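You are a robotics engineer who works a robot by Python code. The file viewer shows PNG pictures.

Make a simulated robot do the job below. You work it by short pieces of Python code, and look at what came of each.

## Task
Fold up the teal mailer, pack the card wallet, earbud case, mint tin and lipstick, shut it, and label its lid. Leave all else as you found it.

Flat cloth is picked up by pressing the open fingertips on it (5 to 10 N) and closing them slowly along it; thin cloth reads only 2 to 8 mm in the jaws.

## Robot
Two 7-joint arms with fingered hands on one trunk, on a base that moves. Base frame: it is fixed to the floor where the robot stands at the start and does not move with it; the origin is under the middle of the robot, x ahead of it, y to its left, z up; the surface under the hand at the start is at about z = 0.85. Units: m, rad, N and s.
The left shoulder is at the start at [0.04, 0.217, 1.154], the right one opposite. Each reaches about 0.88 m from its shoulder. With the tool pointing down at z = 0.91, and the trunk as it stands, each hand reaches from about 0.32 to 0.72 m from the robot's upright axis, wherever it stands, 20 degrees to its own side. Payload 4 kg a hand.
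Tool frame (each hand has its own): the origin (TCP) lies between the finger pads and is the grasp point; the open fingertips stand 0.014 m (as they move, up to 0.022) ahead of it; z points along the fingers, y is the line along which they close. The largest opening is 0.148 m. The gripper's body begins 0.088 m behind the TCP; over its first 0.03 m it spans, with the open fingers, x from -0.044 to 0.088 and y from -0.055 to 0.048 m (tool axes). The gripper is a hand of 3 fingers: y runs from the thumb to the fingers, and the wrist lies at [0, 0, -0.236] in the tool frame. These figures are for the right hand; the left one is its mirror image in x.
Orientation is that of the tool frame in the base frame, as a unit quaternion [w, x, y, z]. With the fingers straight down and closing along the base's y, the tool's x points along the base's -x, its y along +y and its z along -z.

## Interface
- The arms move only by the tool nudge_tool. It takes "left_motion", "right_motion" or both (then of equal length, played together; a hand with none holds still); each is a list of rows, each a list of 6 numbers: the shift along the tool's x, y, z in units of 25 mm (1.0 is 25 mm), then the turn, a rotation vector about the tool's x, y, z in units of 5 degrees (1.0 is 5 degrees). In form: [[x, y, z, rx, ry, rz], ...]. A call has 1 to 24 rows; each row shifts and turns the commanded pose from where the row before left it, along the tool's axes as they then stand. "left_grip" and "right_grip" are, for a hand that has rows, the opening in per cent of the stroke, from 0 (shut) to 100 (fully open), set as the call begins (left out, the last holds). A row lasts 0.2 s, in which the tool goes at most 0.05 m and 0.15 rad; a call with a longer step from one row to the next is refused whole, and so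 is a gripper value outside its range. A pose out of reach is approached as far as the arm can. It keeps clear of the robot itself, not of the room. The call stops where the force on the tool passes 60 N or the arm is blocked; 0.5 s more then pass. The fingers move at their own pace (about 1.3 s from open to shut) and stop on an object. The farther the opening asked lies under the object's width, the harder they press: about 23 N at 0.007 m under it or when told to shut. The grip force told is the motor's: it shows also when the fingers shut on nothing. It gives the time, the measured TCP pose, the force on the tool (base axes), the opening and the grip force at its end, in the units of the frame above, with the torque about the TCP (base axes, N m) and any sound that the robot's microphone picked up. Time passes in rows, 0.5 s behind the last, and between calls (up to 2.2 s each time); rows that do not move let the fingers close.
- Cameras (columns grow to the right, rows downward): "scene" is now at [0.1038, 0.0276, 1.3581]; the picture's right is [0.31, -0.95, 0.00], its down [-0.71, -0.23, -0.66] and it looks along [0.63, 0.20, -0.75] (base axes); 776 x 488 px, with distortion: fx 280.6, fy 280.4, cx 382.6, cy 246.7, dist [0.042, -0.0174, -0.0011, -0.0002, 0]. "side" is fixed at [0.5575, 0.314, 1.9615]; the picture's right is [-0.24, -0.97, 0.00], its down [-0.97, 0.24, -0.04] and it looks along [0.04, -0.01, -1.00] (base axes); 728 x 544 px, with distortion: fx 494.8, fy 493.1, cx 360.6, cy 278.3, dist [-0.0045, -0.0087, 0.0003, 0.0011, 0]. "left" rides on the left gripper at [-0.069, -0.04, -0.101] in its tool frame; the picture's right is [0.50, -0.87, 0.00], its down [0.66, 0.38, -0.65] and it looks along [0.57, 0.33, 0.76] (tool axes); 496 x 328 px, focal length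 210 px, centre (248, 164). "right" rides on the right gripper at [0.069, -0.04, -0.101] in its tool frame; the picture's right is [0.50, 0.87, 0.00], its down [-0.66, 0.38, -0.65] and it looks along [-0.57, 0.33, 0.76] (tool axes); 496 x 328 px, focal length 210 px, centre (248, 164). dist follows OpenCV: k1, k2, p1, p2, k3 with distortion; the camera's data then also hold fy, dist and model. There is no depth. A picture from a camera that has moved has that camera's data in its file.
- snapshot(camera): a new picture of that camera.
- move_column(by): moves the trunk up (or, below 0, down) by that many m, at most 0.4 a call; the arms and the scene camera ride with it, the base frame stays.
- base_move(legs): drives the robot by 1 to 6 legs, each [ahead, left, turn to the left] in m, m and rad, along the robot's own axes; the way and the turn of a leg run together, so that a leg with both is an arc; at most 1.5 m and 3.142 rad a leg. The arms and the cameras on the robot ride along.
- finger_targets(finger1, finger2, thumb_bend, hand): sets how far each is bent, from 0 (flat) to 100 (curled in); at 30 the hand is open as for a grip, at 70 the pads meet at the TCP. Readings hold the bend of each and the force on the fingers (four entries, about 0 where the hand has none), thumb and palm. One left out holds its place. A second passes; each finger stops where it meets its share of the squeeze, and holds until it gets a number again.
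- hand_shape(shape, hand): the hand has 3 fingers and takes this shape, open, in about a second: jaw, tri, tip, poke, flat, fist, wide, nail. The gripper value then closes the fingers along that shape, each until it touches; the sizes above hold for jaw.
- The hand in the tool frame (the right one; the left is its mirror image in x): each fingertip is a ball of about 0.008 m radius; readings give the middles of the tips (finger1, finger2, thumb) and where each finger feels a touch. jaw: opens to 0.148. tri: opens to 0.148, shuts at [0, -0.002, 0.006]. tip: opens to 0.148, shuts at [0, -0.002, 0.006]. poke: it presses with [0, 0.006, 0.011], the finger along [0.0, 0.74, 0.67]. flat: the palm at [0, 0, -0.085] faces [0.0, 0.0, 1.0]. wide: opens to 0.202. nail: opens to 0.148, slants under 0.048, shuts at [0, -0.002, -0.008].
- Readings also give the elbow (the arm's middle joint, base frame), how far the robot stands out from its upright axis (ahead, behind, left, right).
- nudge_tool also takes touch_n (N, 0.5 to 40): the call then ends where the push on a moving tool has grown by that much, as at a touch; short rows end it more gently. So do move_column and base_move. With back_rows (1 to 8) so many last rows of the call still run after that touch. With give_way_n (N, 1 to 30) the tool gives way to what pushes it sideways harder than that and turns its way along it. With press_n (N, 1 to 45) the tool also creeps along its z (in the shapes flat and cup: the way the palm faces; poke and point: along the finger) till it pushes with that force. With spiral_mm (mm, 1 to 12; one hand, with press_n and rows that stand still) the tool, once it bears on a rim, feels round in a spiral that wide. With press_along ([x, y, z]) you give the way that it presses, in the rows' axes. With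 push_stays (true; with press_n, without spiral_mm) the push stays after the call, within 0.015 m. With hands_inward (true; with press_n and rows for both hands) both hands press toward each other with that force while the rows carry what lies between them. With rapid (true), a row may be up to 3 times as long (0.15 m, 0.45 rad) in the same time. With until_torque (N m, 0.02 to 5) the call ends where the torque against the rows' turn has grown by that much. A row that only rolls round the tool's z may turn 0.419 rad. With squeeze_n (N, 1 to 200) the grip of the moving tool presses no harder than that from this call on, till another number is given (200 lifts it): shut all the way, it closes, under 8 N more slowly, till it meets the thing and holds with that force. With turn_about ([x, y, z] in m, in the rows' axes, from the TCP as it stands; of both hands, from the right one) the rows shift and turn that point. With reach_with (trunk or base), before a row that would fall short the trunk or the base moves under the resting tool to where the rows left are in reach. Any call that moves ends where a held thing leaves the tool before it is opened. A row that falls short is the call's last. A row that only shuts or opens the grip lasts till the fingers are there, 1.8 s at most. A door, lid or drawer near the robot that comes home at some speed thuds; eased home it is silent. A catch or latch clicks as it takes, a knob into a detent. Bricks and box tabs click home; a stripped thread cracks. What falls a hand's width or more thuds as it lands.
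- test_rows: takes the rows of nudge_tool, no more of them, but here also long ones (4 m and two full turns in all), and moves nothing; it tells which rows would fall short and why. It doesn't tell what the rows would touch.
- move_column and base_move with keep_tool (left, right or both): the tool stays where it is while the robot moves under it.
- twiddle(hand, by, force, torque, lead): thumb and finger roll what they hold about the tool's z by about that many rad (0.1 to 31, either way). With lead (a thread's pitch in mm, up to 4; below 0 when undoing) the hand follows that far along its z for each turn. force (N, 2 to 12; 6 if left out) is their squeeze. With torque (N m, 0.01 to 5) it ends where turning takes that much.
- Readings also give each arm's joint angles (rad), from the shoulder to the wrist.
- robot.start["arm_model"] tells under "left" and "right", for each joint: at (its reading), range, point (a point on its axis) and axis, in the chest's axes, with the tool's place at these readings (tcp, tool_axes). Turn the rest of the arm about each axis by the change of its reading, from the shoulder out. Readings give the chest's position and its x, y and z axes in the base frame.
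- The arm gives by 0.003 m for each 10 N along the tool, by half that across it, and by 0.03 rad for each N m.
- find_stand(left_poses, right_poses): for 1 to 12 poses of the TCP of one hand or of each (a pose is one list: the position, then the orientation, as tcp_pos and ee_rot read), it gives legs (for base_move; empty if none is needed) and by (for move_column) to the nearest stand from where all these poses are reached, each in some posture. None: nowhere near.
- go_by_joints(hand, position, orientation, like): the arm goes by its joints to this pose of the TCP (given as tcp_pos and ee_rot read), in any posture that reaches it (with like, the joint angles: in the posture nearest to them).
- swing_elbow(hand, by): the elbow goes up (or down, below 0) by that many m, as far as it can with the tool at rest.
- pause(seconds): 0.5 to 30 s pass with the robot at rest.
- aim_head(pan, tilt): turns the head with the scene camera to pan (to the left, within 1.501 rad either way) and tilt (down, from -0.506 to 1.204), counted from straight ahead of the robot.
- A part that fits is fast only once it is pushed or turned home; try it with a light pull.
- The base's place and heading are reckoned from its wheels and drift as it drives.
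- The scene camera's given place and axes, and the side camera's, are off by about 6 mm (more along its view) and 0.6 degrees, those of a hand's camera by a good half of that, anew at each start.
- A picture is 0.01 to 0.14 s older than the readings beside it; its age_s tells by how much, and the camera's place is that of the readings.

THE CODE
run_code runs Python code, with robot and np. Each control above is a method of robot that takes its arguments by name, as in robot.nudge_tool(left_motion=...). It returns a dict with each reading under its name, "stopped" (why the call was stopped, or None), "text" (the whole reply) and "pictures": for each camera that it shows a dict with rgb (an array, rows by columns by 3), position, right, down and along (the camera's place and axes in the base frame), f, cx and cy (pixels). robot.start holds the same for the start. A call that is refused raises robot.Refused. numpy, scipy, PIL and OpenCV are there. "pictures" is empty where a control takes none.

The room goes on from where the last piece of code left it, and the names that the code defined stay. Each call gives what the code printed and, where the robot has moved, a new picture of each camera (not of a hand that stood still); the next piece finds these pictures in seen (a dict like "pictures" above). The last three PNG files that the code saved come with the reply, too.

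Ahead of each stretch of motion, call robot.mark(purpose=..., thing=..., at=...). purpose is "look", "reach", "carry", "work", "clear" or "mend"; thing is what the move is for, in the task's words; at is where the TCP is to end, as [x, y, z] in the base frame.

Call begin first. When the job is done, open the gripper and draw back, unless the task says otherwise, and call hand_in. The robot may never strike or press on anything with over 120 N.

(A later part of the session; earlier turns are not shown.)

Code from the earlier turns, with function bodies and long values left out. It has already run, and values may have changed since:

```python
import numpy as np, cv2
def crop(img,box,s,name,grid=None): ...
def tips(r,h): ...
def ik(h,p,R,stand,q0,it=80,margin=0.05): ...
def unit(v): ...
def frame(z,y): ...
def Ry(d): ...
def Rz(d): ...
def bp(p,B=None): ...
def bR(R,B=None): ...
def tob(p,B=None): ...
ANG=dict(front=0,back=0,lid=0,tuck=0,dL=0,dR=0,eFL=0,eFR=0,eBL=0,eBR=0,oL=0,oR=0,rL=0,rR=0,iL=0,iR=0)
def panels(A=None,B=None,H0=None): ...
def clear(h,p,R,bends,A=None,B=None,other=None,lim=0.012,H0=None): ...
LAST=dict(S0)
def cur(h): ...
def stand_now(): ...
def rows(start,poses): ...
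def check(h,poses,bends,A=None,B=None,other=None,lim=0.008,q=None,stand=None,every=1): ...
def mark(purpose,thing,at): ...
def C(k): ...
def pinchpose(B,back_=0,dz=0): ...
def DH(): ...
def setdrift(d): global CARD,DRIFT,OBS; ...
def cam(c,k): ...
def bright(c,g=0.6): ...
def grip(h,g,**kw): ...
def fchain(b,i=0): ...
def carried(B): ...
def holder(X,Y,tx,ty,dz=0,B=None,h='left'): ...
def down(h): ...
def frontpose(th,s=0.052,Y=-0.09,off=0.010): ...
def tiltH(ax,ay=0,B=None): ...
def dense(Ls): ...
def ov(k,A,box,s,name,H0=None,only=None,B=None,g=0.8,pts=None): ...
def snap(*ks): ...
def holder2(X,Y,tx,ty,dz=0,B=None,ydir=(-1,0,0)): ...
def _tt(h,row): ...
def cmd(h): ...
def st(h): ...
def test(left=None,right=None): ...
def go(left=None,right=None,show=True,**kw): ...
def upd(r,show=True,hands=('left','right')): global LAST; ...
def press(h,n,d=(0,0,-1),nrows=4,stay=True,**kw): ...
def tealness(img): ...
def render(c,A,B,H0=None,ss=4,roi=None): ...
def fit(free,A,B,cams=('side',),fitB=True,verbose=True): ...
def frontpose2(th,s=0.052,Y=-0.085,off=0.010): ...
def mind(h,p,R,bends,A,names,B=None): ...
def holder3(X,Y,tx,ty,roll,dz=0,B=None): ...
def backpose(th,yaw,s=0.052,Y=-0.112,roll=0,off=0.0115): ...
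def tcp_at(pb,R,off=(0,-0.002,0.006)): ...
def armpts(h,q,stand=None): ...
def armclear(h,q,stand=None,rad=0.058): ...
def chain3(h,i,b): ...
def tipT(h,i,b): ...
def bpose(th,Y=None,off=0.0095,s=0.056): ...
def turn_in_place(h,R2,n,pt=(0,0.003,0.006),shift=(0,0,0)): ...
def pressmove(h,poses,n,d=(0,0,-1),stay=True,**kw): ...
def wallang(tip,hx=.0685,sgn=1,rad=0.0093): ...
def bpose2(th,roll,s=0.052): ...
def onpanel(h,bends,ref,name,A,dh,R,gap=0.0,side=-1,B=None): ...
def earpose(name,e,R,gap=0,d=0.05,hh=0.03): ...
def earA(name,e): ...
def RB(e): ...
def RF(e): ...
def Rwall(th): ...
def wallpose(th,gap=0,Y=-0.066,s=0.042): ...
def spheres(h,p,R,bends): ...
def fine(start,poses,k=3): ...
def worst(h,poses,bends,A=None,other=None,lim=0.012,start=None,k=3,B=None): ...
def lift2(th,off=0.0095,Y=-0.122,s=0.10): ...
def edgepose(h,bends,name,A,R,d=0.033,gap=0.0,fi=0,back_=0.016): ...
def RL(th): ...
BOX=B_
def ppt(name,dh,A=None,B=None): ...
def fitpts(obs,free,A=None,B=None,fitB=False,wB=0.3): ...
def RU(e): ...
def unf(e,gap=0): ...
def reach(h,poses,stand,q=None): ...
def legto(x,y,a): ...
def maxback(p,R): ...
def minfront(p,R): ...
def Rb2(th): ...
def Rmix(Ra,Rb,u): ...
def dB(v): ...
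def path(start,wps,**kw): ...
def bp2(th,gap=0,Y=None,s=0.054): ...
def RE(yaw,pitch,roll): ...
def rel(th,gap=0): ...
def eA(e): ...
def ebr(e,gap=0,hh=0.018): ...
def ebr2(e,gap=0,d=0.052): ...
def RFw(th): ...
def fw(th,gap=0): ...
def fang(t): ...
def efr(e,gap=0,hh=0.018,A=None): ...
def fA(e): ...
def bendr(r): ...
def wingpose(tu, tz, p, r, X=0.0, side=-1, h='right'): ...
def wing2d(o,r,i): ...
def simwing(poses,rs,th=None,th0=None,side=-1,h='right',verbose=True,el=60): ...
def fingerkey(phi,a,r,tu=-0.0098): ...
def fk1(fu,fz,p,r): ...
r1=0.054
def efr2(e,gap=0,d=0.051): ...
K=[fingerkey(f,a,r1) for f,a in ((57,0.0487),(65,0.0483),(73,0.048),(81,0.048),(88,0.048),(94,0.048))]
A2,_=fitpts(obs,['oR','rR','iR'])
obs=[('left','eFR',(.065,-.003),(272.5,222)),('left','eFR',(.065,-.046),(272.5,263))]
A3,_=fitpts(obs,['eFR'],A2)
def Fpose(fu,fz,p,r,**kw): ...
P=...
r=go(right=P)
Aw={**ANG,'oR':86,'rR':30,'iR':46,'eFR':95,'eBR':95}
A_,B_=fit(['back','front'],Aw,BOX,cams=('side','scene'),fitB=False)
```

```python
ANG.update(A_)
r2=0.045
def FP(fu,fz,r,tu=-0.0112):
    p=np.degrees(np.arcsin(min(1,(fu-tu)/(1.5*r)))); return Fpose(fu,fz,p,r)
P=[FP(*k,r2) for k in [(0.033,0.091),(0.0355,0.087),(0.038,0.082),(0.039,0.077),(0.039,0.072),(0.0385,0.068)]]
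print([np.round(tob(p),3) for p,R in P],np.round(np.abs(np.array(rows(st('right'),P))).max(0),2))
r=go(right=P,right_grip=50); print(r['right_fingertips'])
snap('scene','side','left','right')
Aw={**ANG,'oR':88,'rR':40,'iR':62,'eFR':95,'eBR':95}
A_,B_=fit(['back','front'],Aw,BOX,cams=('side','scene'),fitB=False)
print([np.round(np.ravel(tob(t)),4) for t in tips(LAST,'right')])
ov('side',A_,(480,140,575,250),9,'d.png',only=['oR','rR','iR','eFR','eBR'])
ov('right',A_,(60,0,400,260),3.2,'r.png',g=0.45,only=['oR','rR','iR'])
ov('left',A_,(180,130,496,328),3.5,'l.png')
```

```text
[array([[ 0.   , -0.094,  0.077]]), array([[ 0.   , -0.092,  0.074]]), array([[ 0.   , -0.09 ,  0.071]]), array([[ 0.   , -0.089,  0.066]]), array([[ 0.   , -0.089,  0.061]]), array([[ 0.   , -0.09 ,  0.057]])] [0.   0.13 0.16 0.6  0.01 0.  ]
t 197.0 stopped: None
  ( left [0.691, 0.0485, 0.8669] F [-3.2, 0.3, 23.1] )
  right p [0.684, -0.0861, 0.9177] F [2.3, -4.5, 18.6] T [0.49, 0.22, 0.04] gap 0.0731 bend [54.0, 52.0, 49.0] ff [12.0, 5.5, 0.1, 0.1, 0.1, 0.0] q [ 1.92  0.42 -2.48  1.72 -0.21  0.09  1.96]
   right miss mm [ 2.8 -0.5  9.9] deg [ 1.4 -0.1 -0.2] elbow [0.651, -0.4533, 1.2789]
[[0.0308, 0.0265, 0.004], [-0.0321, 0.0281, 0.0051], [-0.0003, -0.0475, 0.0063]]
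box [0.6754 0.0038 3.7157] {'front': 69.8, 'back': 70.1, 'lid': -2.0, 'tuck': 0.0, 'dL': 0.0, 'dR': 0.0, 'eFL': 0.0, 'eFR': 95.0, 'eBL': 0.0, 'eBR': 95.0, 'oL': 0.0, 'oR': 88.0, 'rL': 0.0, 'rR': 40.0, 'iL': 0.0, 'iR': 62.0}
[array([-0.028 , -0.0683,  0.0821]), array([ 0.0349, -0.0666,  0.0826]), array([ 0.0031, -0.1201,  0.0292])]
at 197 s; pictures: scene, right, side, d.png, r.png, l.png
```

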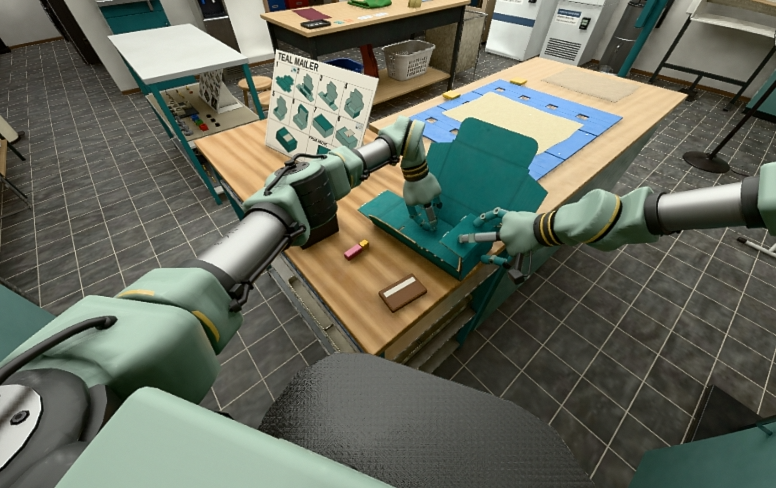

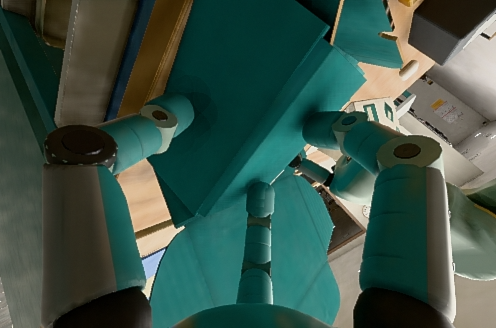

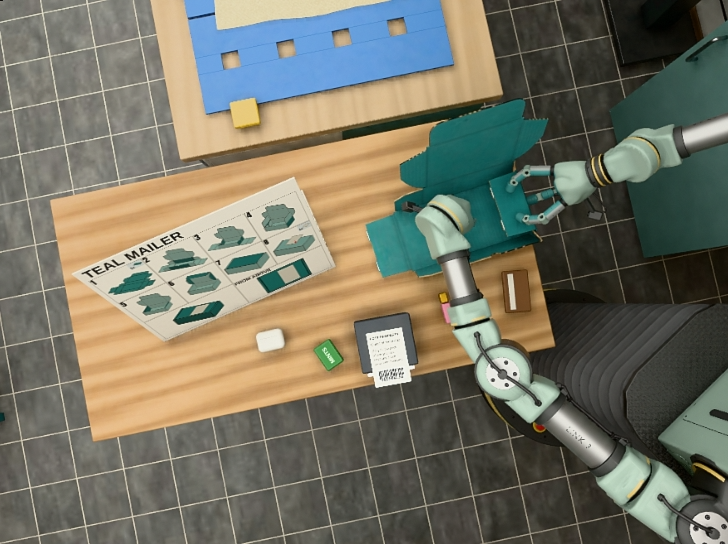

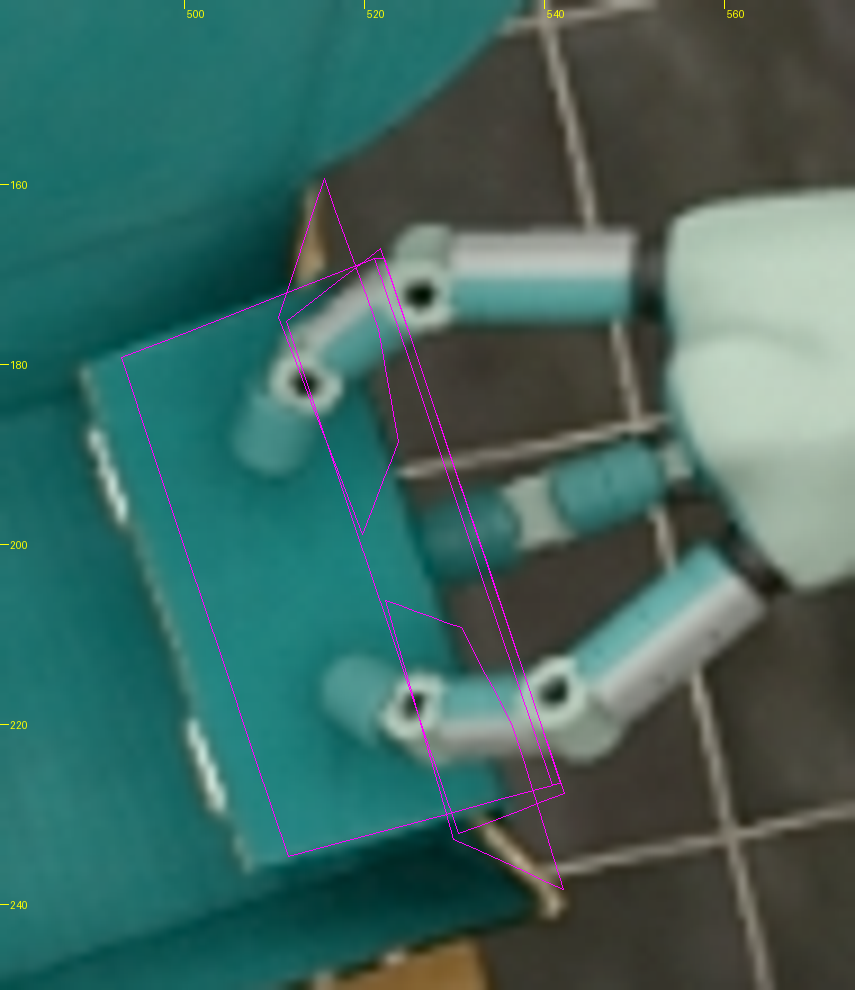

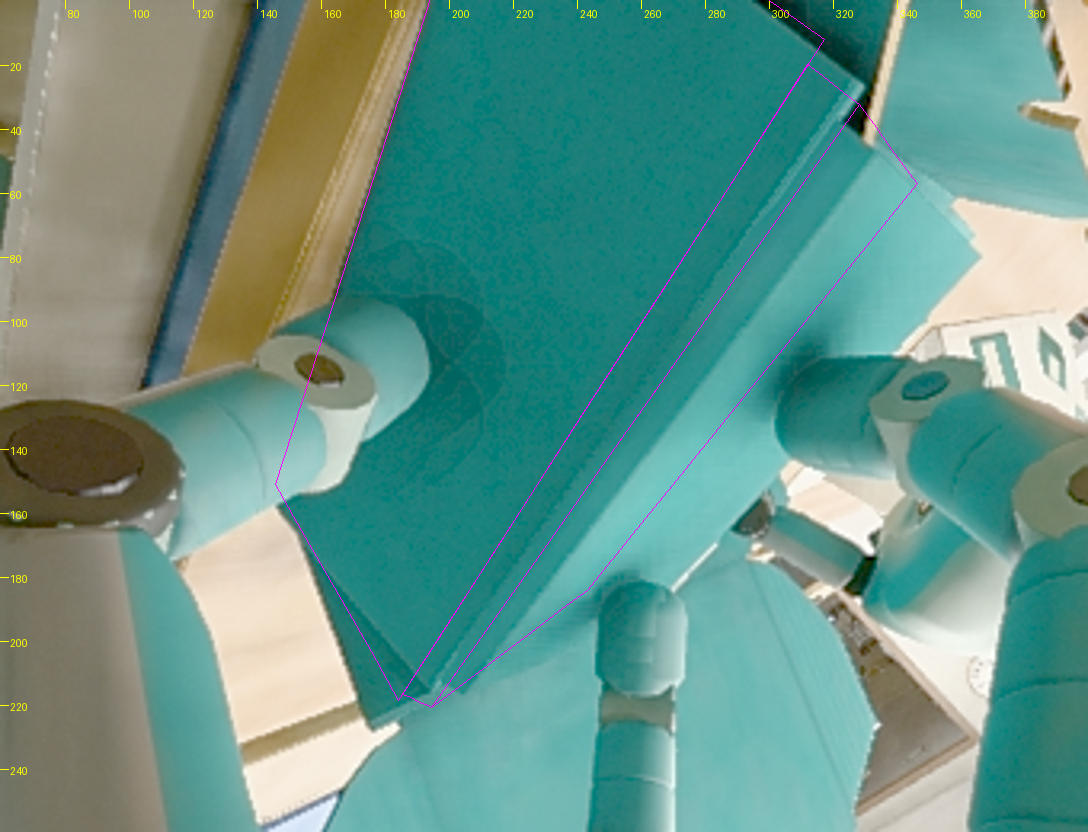

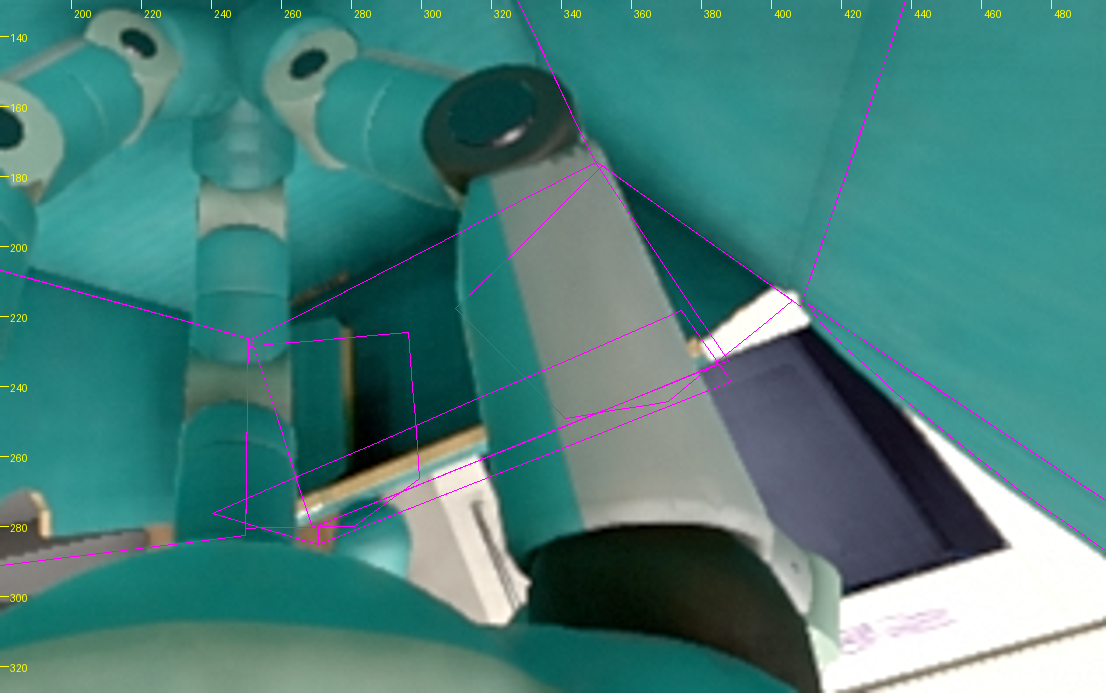

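```python
p_,R_=st('right')
P=[(p_+np.array([0,0,z]),R_) for z in (0.006,0.012,0.016)]
mark('mend','teal mailer: right inner wall',FP(0.019,0.089,0.032)[0])
r=go(right=P); print(r['right_fingertips'],[np.round(np.ravel(tob(t)),4) for t in tips(LAST,'right')])
r3=0.032
P=[Fpose(0.036,0.086,47,r3),Fpose(0.031,0.0875,45,r3),Fpose(0.026,0.0885,43,r3),Fpose(0.0215,0.089,41,r3),Fpose(0.019,0.089,39,r3)]
print([np.round(tob(p),3) for p,R in [st('right')]+P])
```

```text
t 198.2 stopped: None
  ( left [0.691, 0.0486, 0.8669] F [-2.1, -1.6, 23.2] )
  right p [0.6807, -0.0832, 0.9263] F [-0.5, 1.3, 6.0] T [0.12, 0.05, 0.03] gap 0.078 bend [48.0, 48.0, 50.0] ff [3.7, 3.1, 0.0, 0.0, 0.0, 0.0] q [ 1.96  0.4  -2.5   1.73 -0.2   0.11  1.96]
   right miss mm [-0.8  2.4  2.1] deg [0.5 0.2 0. ] elbow [0.6472, -0.4485, 1.2873]
[[0.0457, 0.0186, 0.0059], [-0.0446, 0.0195, 0.0063], [-0.0004, -0.0456, 0.0066]] [array([-0.046 , -0.0696,  0.0838]), array([ 0.0443, -0.0686,  0.0839]), array([ 0.    , -0.116 ,  0.0393])]
[array([[-0.   , -0.09 ,  0.074]]), array([[-0.   , -0.087,  0.079]]), array([[ 0.   , -0.091,  0.08 ]]), array([[ 0.   , -0.096,  0.081]]), array([[-0.   , -0.1  ,  0.081]]), array([[ 0.   , -0.103,  0.08 ]])]
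at 198 s; pictures: scene, right, side
```

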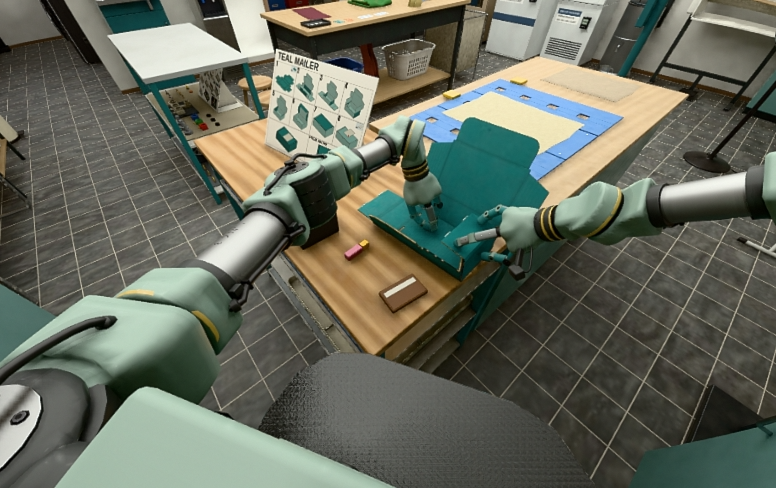

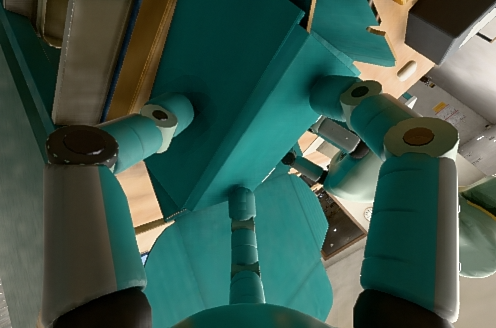

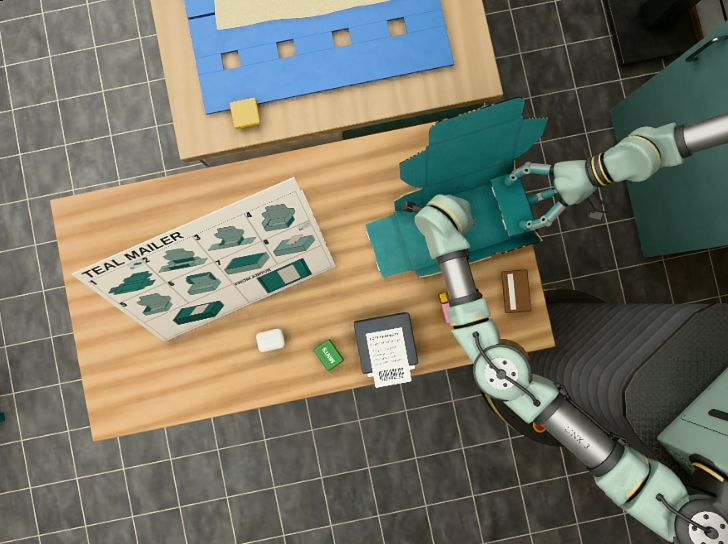

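```python
P=[Fpose(*k,r2) for k in [(0.035,0.0875,45),(0.031,0.089,41),(0.026,0.0895,36),(0.0215,0.0895,31),(0.0185,0.0895,27),(0.018,0.0895,26)]]
print([np.round(tob(p),3) for p,R in [st('right')]+P])
r=go(right=P); print(r['right_fingertips'],[np.round(np.ravel(tob(t)),4) for t in tips(LAST,'right')])
snap('scene','side','left','right')
Aw={**ANG,'oR':88,'rR':28,'iR':44,'eFR':95,'eBR':95}
A_,B_=fit(['back','front'],Aw,BOX,cams=('side','scene'),fitB=False)
ov('side',A_,(480,140,575,250),9,'d.png',only=['oR','rR','iR','eFR','eBR'])
ov('right',A_,(60,0,400,260),3.2,'r.png',g=0.45,only=['oR','rR','iR'])
ov('left',A_,(180,130,496,328),3.5,'l.png')
```

```text
[array([[-0.   , -0.09 ,  0.074]]), array([[ 0.   , -0.093,  0.075]]), array([[-0.   , -0.096,  0.076]]), array([[ 0.   , -0.099,  0.074]]), array([[-0.   , -0.103,  0.073]]), array([[-0.   , -0.104,  0.072]]), array([[-0.   , -0.105,  0.071]])]
t 200.2 stopped: None
  ( left [0.691, 0.0485, 0.8669] F [-0.8, 0.8, 21.1] )
  right p [0.6817, -0.0989, 0.921] F [-0.6, -0.1, 2.3] T [0.04, -0.05, -0.03] gap 0.073 bend [50.0, 51.0, 50.0] ff [1.0, 1.9, 0.0, 0.0, 0.5, 0.0] q [ 1.5   0.76 -1.98  1.77 -0.36  0.09  1.7 ]
   right miss mm [-0.4  1.6 -1.4] deg [0.1 0.1 0.3] elbow [0.6595, -0.5619, 1.149]
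[[0.0383, 0.0228, 0.006], [-0.0365, 0.023, 0.0059], [-0.0004, -0.0456, 0.0066]] [array([-0.0387, -0.0877,  0.0879]), array([ 0.0361, -0.0874,  0.0881]), array([ 0.0001, -0.1169,  0.0261])]
box [0.6754 0.0038 3.7157] {'front': 69.8, 'back': 68.7, 'lid': -2.0, 'tuck': 0.0, 'dL': 0.0, 'dR': 0.0, 'eFL': 0.0, 'eFR': 95.0, 'eBL': 0.0, 'eBR': 95.0, 'oL': 0.0, 'oR': 88.0, 'rL': 0.0, 'rR': 28.0, 'iL': 0.0, 'iR': 44.0}
at 200 s; pictures: scene, right, side, d.png, r.png, l.png
```

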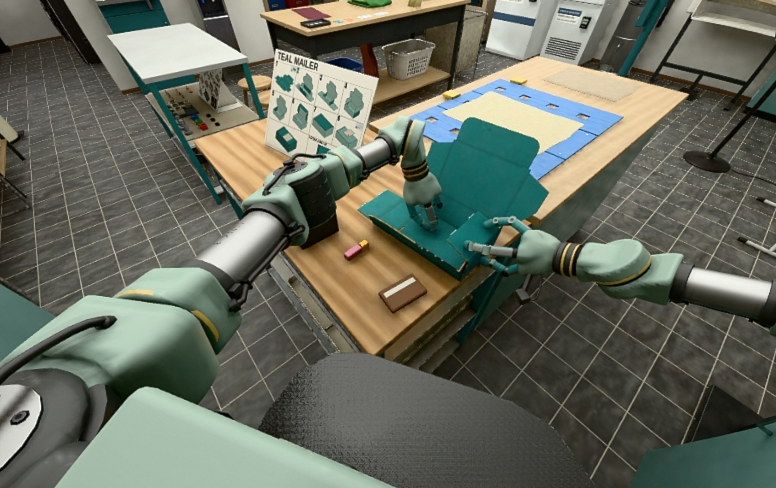

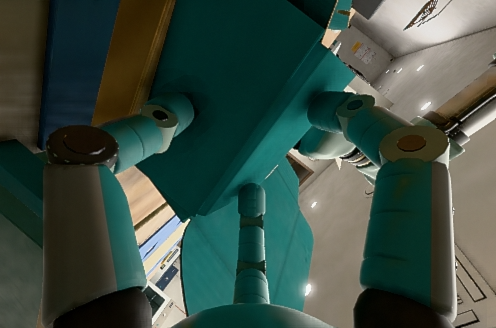

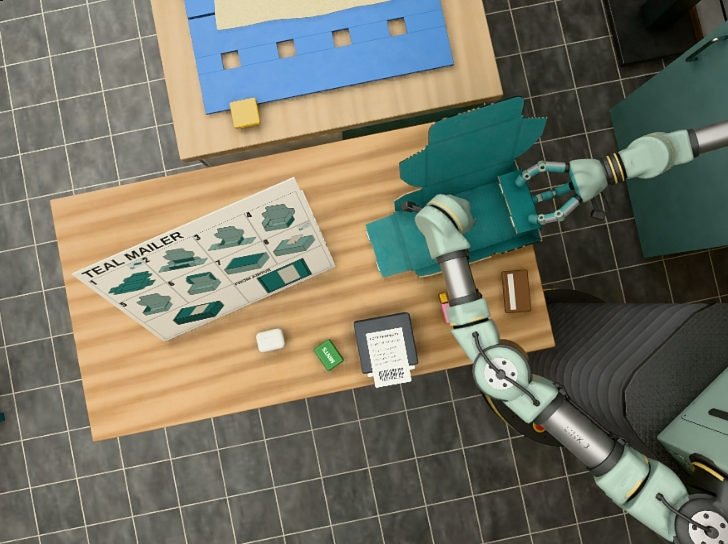

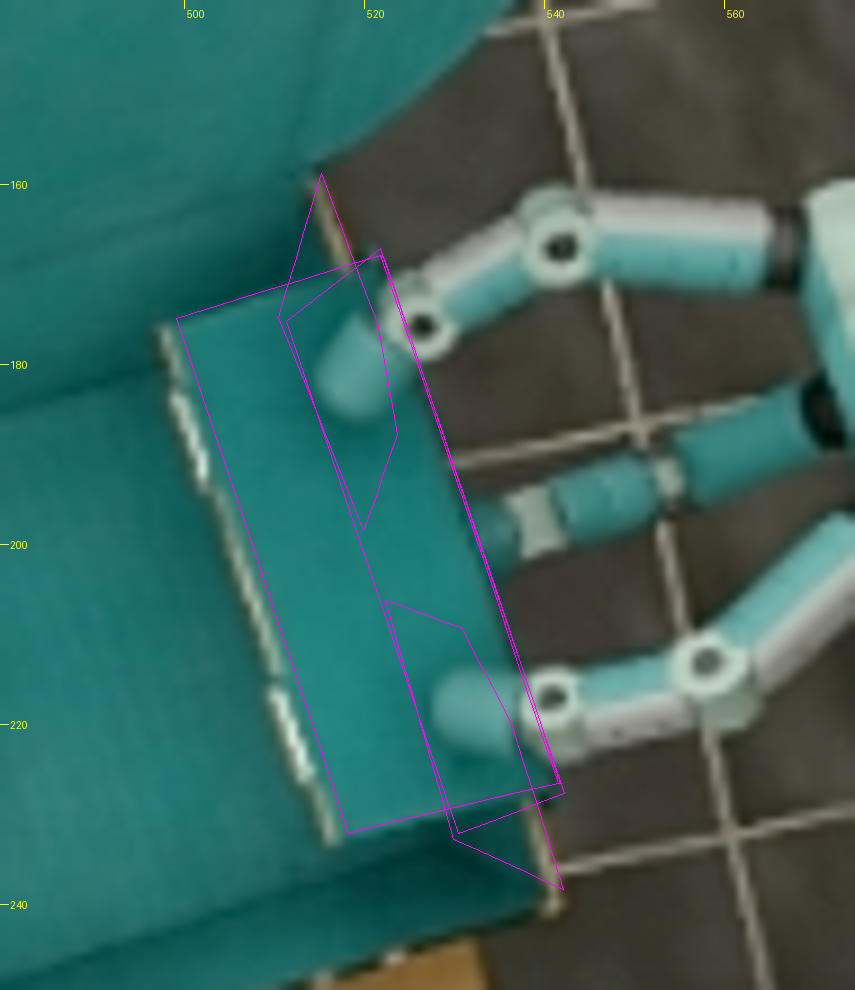

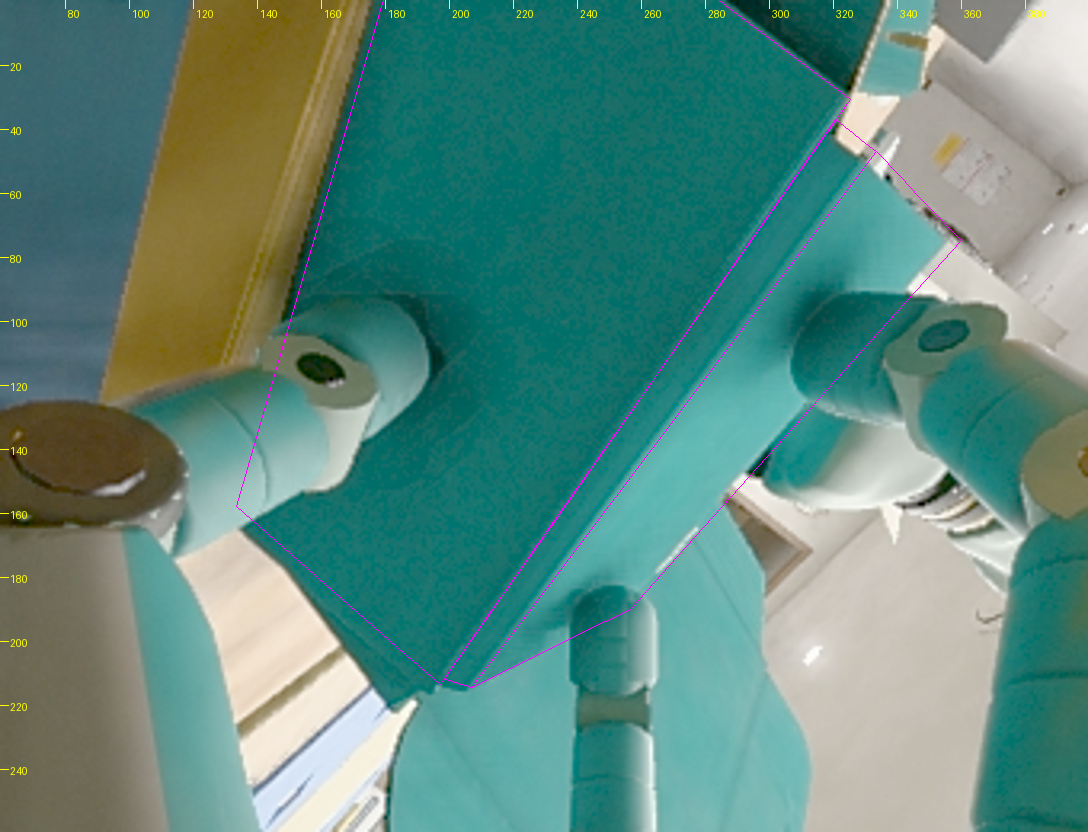

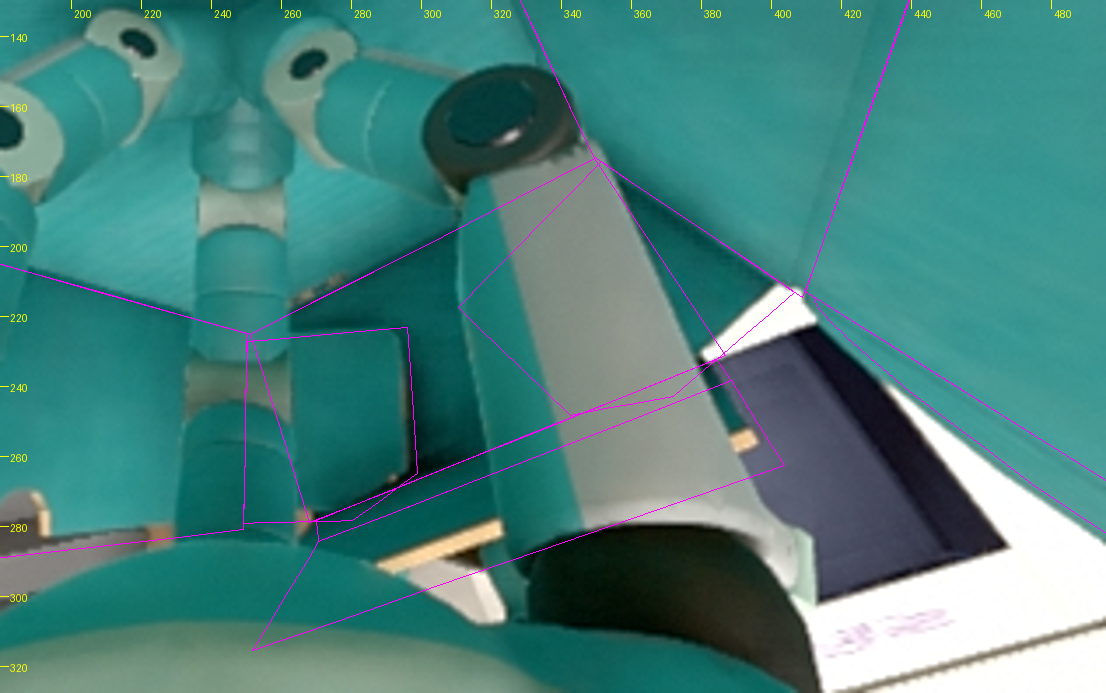

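```python
ANG.update(A_); ANG.update(rR=29.,iR=48.)
BL=[70,70,70]
def RLt(tx,ty,roll=0):
    z=unit([np.tan(np.radians(tx)),-np.tan(np.radians(ty)),-1]); return bR(frame(z,(-1,0,-0.3))@Rz(roll))
def lf(th,gap=0,Y=-0.058,s=0.054,tx=42):
    return onpanel('left',BL,tipT('left',2,70),'front',dict(front=th),(s,-Y),RLt(tx,14),gap)
othR=('right',*cur('right'),[bendr(r2)]*3)
q=np.array(LAST['left_joint angles'])
for th in (68,80,91):
    p,R=lf(th); M,_=panels(dict(front=th))['front']; tp=np.array([p+R@tipT('left',i,70) for i in range(3)]); loc=(tp-M[:3,3])@M[:3,:3]
    q,e=ik('left',p,R,stand_now(),q)
    print(th,np.round(tob(p),3),round(e,3),np.round(q,2),armclear('left',q)[1],np.round(loc*1000).astype(int).tolist(),clear('left',p,R,BL,dict(front=th),other=othR,lim=0.02))
pl,Rl=st('left'); pc=cur('left')[0]
pre=lf(68,0.006)
W=[(np.r_[pc[:2],pc[2]+0.012],Rl),(bp([0.0,0.035,0.075]),Rmix(Rl,pre[1],0.2)),(bp([-0.06,0.0,0.098]),Rmix(Rl,pre[1],0.55)),(bp([-0.112,-0.04,0.085]),Rmix(Rl,pre[1],0.9)),pre]
PL=path((pl,Rl),W,step=0.03)
print(len(PL),worst('left',PL[1:],BL,other=othR,start=PL[0],lim=0.02),test(left=PL))
```

```text
68 [[-0.108 -0.058  0.046]] 0.008 [ 1.36  0.65 -1.71  2.2  -2.81  1.19  1.04] {'table': 165, 'printer': 157, 'label': 152, 'card': 401} [[49, 53, -21], [51, 65, -21], [54, 58, -10]] {'f2-front': 0, 't2-front': 1, 't0-front': 12, 't1-front': 12, 'f0-front': 17, 'f1-front': 17}
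80 [[-0.097 -0.058  0.051]] 0.004 [ 1.4   0.63 -1.74  2.18 -2.81  1.17  1.07] {'table': 168, 'printer': 160, 'label': 157, 'card': 399} [[47, 53, -19], [49, 65, -19], [54, 58, -9]] {'t2-front': 0, 'f2-front': 1, 't0-front': 10, 't1-front': 10, 'f0-front': 16, 'f1-front': 17}
91 [[-0.086 -0.058  0.054]] 0.001 [ 1.41  0.61 -1.75  2.15 -2.81  1.16  1.09] {'table': 169, 'printer': 162, 'label': 159, 'card': 397} [[45, 53, -17], [47, 65, -18], [54, 58, -9]] {'t2-front': 0, 'f2-front': 2, 't0-front': 8, 't1-front': 9, 'f2-iR': 11, 'f0-front': 15, 'f1-front': 16}
left hand would fall short: row 11 (row 11: joint 5 at its end (1 is at the shoulder); short by 0.007 m and 0.017 rad; another posture of the arm reaches the last pose; with reach_with the robot looks for a place from which the rows are in reach)
left fingertips at the last pose, as now bent (base frame): [[0.567, -0.059, 0.888], [0.57, -0.069, 0.891], [0.574, -0.061, 0.895]]
11 {'t2-front': (3, 8), 't0-base': (5, 0), 'f2-front': (6, 8), 't0-table': (7, 0), 'f0-base': (9, 0), 't2-base': (9, 0), 't1-base': (9, 0), 'f0-table': (11, 0), 't2-table': (11, 0), 't1-table': (11, 0), 't0-front': (11, 8), 't1-front': (12, 8), 'f2-base': (16, 0), 'f1-base': (17, 0), 'f2-table': (18, 0), 'f0-front': (18, 6), 'f1-table': (19, 0), 'f1-front': (20, 8)} False
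at 200 s; pictures: scene, side
```

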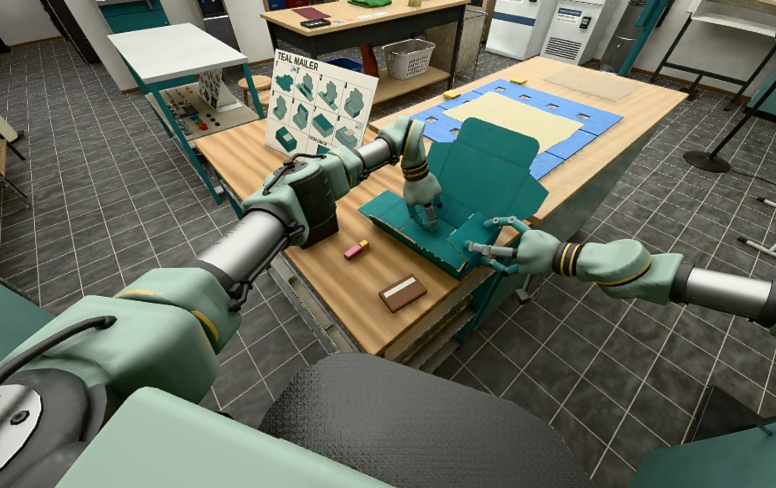

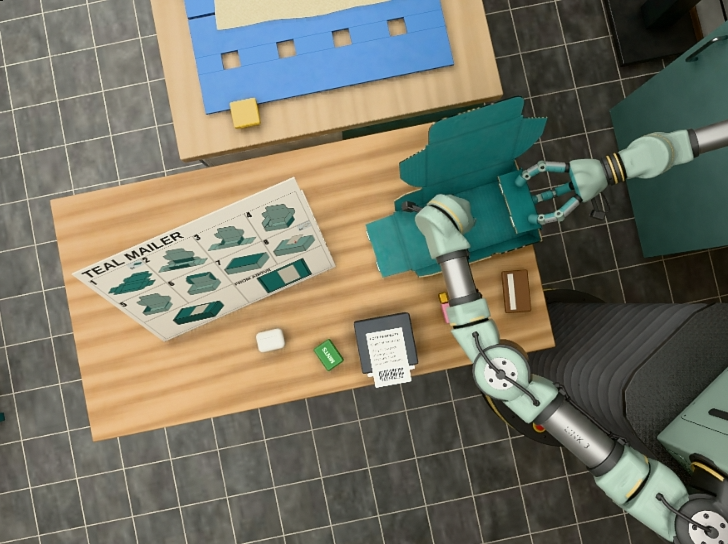

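```python
def lf(th,gap=0,Y=-0.058,s=0.055,tx=38,ty=26):
    return onpanel('left',BL,tipT('left',2,70),'front',dict(front=th),(s,-Y),RLt(tx,ty),gap)
pre=lf(68,0.006)
W=[(np.r_[pc[:2],pc[2]+0.012],Rl),(bp([0.0,0.035,0.078]),Rmix(Rl,pre[1],0.2)),(bp([-0.06,0.0,0.102]),Rmix(Rl,pre[1],0.55)),(bp([-0.118,-0.04,0.088]),Rmix(Rl,pre[1],0.9)),pre]
PL=path((pl,Rl),W,step=0.032)
PF=[lf(t) for t in (72,78,84,88,90.5)]
print(len(PL),worst('left',PL[1:],BL,other=othR,start=PL[0],lim=0.012),worst('left',PF,BL,dict(front=95),other=othR,start=PL[-1],lim=0.016),test(left=PL+PF))
rh=0.045; BH=[bendr(rh)]*3
def lh(th,gap=0,dn=0.010,Y=-0.03,lid=-2,tx=30):
    R=RLt(tx,14); M,_=panels(dict(back=th,lid=lid))['tuck']
    pt_=M[:3,3]+M[:3,:3]@np.array([0.058-dn,Y,-(0.0093+gap)])
    return pt_-R@tipT('left',2,BH[2]),R
q=np.array(LAST['left_joint angles'])
for th,g in ((68.7,0.006),(80,0),(90,0)):
    p,R=lh(th,g); q,e=ik('left',p,R,stand_now(),q)
    print(th,np.round(tob(p),3),round(e,3),np.round(q,2),clear('left',p,R,BH,dict(back=th),other=othR,lim=0.02))
```

```text
10 {'t2-front': (7, 7), 'f2-front': (7, 8), 't0-base': (8, 0), 't0-table': (11, 0), 't2-base': (12, 0)} {'t2-front': (4, 4), 'f2-front': (6, 4), 'f2-iR': (8, 4), 't0-front': (12, 4), 't1-front': (14, 4)} True
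68.7 [[ 0.137 -0.031  0.206]] 0.0 [ 1.57  0.02 -1.18  0.76 -2.22  1.52 -0.2 ] {'f2-tuck': -4, 't2-tuck': 6, 't0-lid': 10, 't0-tuck': 14, 'f0-lid': 16, 'f0-tuck': 18}
80 [[ 0.085 -0.031  0.224]] 0.0 [ 1.56  0.2  -1.2   1.16 -2.26  1.61  0.  ] {'f2-tuck': -5, 't2-tuck': 0}
90 [[ 0.043 -0.031  0.231]] 0.0 [ 1.55  0.31 -1.19  1.4  -2.28  1.66  0.12] {'f2-tuck': -3, 't2-tuck': 0}
at 200 s; pictures: scene, side
```

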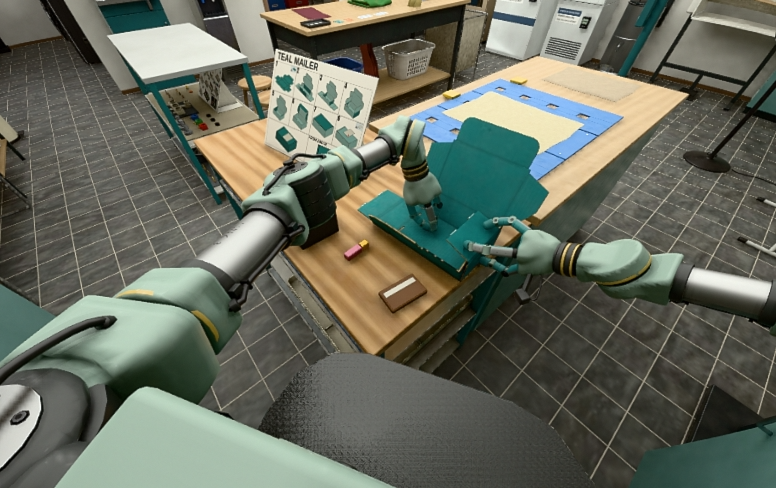

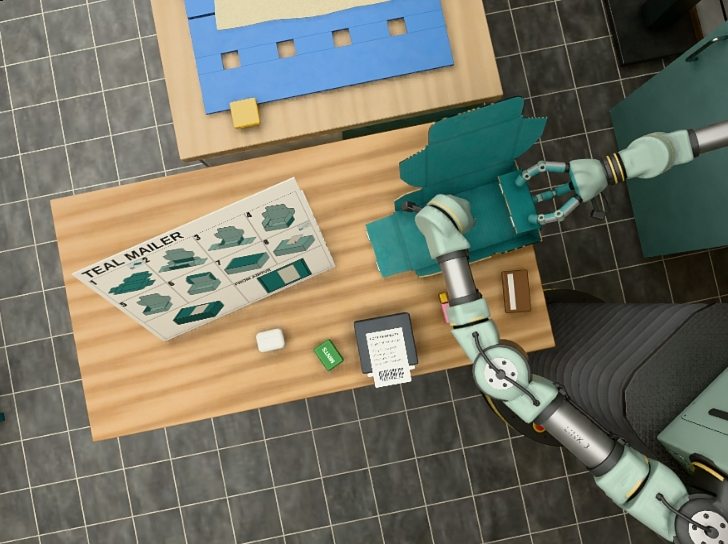

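```python
mark('work','teal mailer: front wall',PF[-1][0])
r=go(left=PL+PF); print(r['right_finger forces'],r['right_fingertips'])
snap('scene','side','left','right')
A_,B_=fit(['back','front'],{**ANG,'front':89},BOX,cams=('side','scene'),fitB=True)
ov('side',A_,(350,80,620,340),4,'d.png',B=B_)
ov('right',A_,(0,0,496,328),2.2,'r.png',g=0.55,B=B_)
ov('left',A_,(0,0,496,328),2.2,'l.png',B=B_)
```

```text
t 204.6 stopped: None
  left p [0.5911, -0.0599, 0.9071] F [-1.7, -0.8, -0.2] T [0.01, -0.03, 0.01] gap 0.0 bend [72.0, 70.0, 70.0] ff [0.0, 0.0, 0.1, 0.0, 0.0, 0.1] q [ 0.94  0.61 -1.07  2.06 -2.57  1.38  0.44]
  ( right [0.6824, -0.0987, 0.9205] F [0.0, -0.4, 3.4] )
   left miss mm [-1.2 -1.1  0.7] deg [ 0.3  0.  -0.1] elbow [0.2333, 0.1753, 1.0078]
[0.6, 2.1, 0.0, 0.0, 0.0, 0.1] [[0.0383, 0.0228, 0.006], [-0.0394, 0.0225, 0.0066], [-0.0001, -0.0457, 0.0054]]
box [0.6764 0.0044 3.5658] {'front': 100.2, 'back': 69.0, 'lid': -2.0, 'tuck': 0.0, 'dL': 0.0, 'dR': 0.0, 'eFL': 0.0, 'eFR': 95.0, 'eBL': 0.0, 'eBR': 95.0, 'oL': 0.0, 'oR': 88.0, 'rL': 0.0, 'rR': 29.0, 'iL': 0.0, 'iR': 48.0}
at 205 s; pictures: scene, left, side, d.png, r.png, l.png
```

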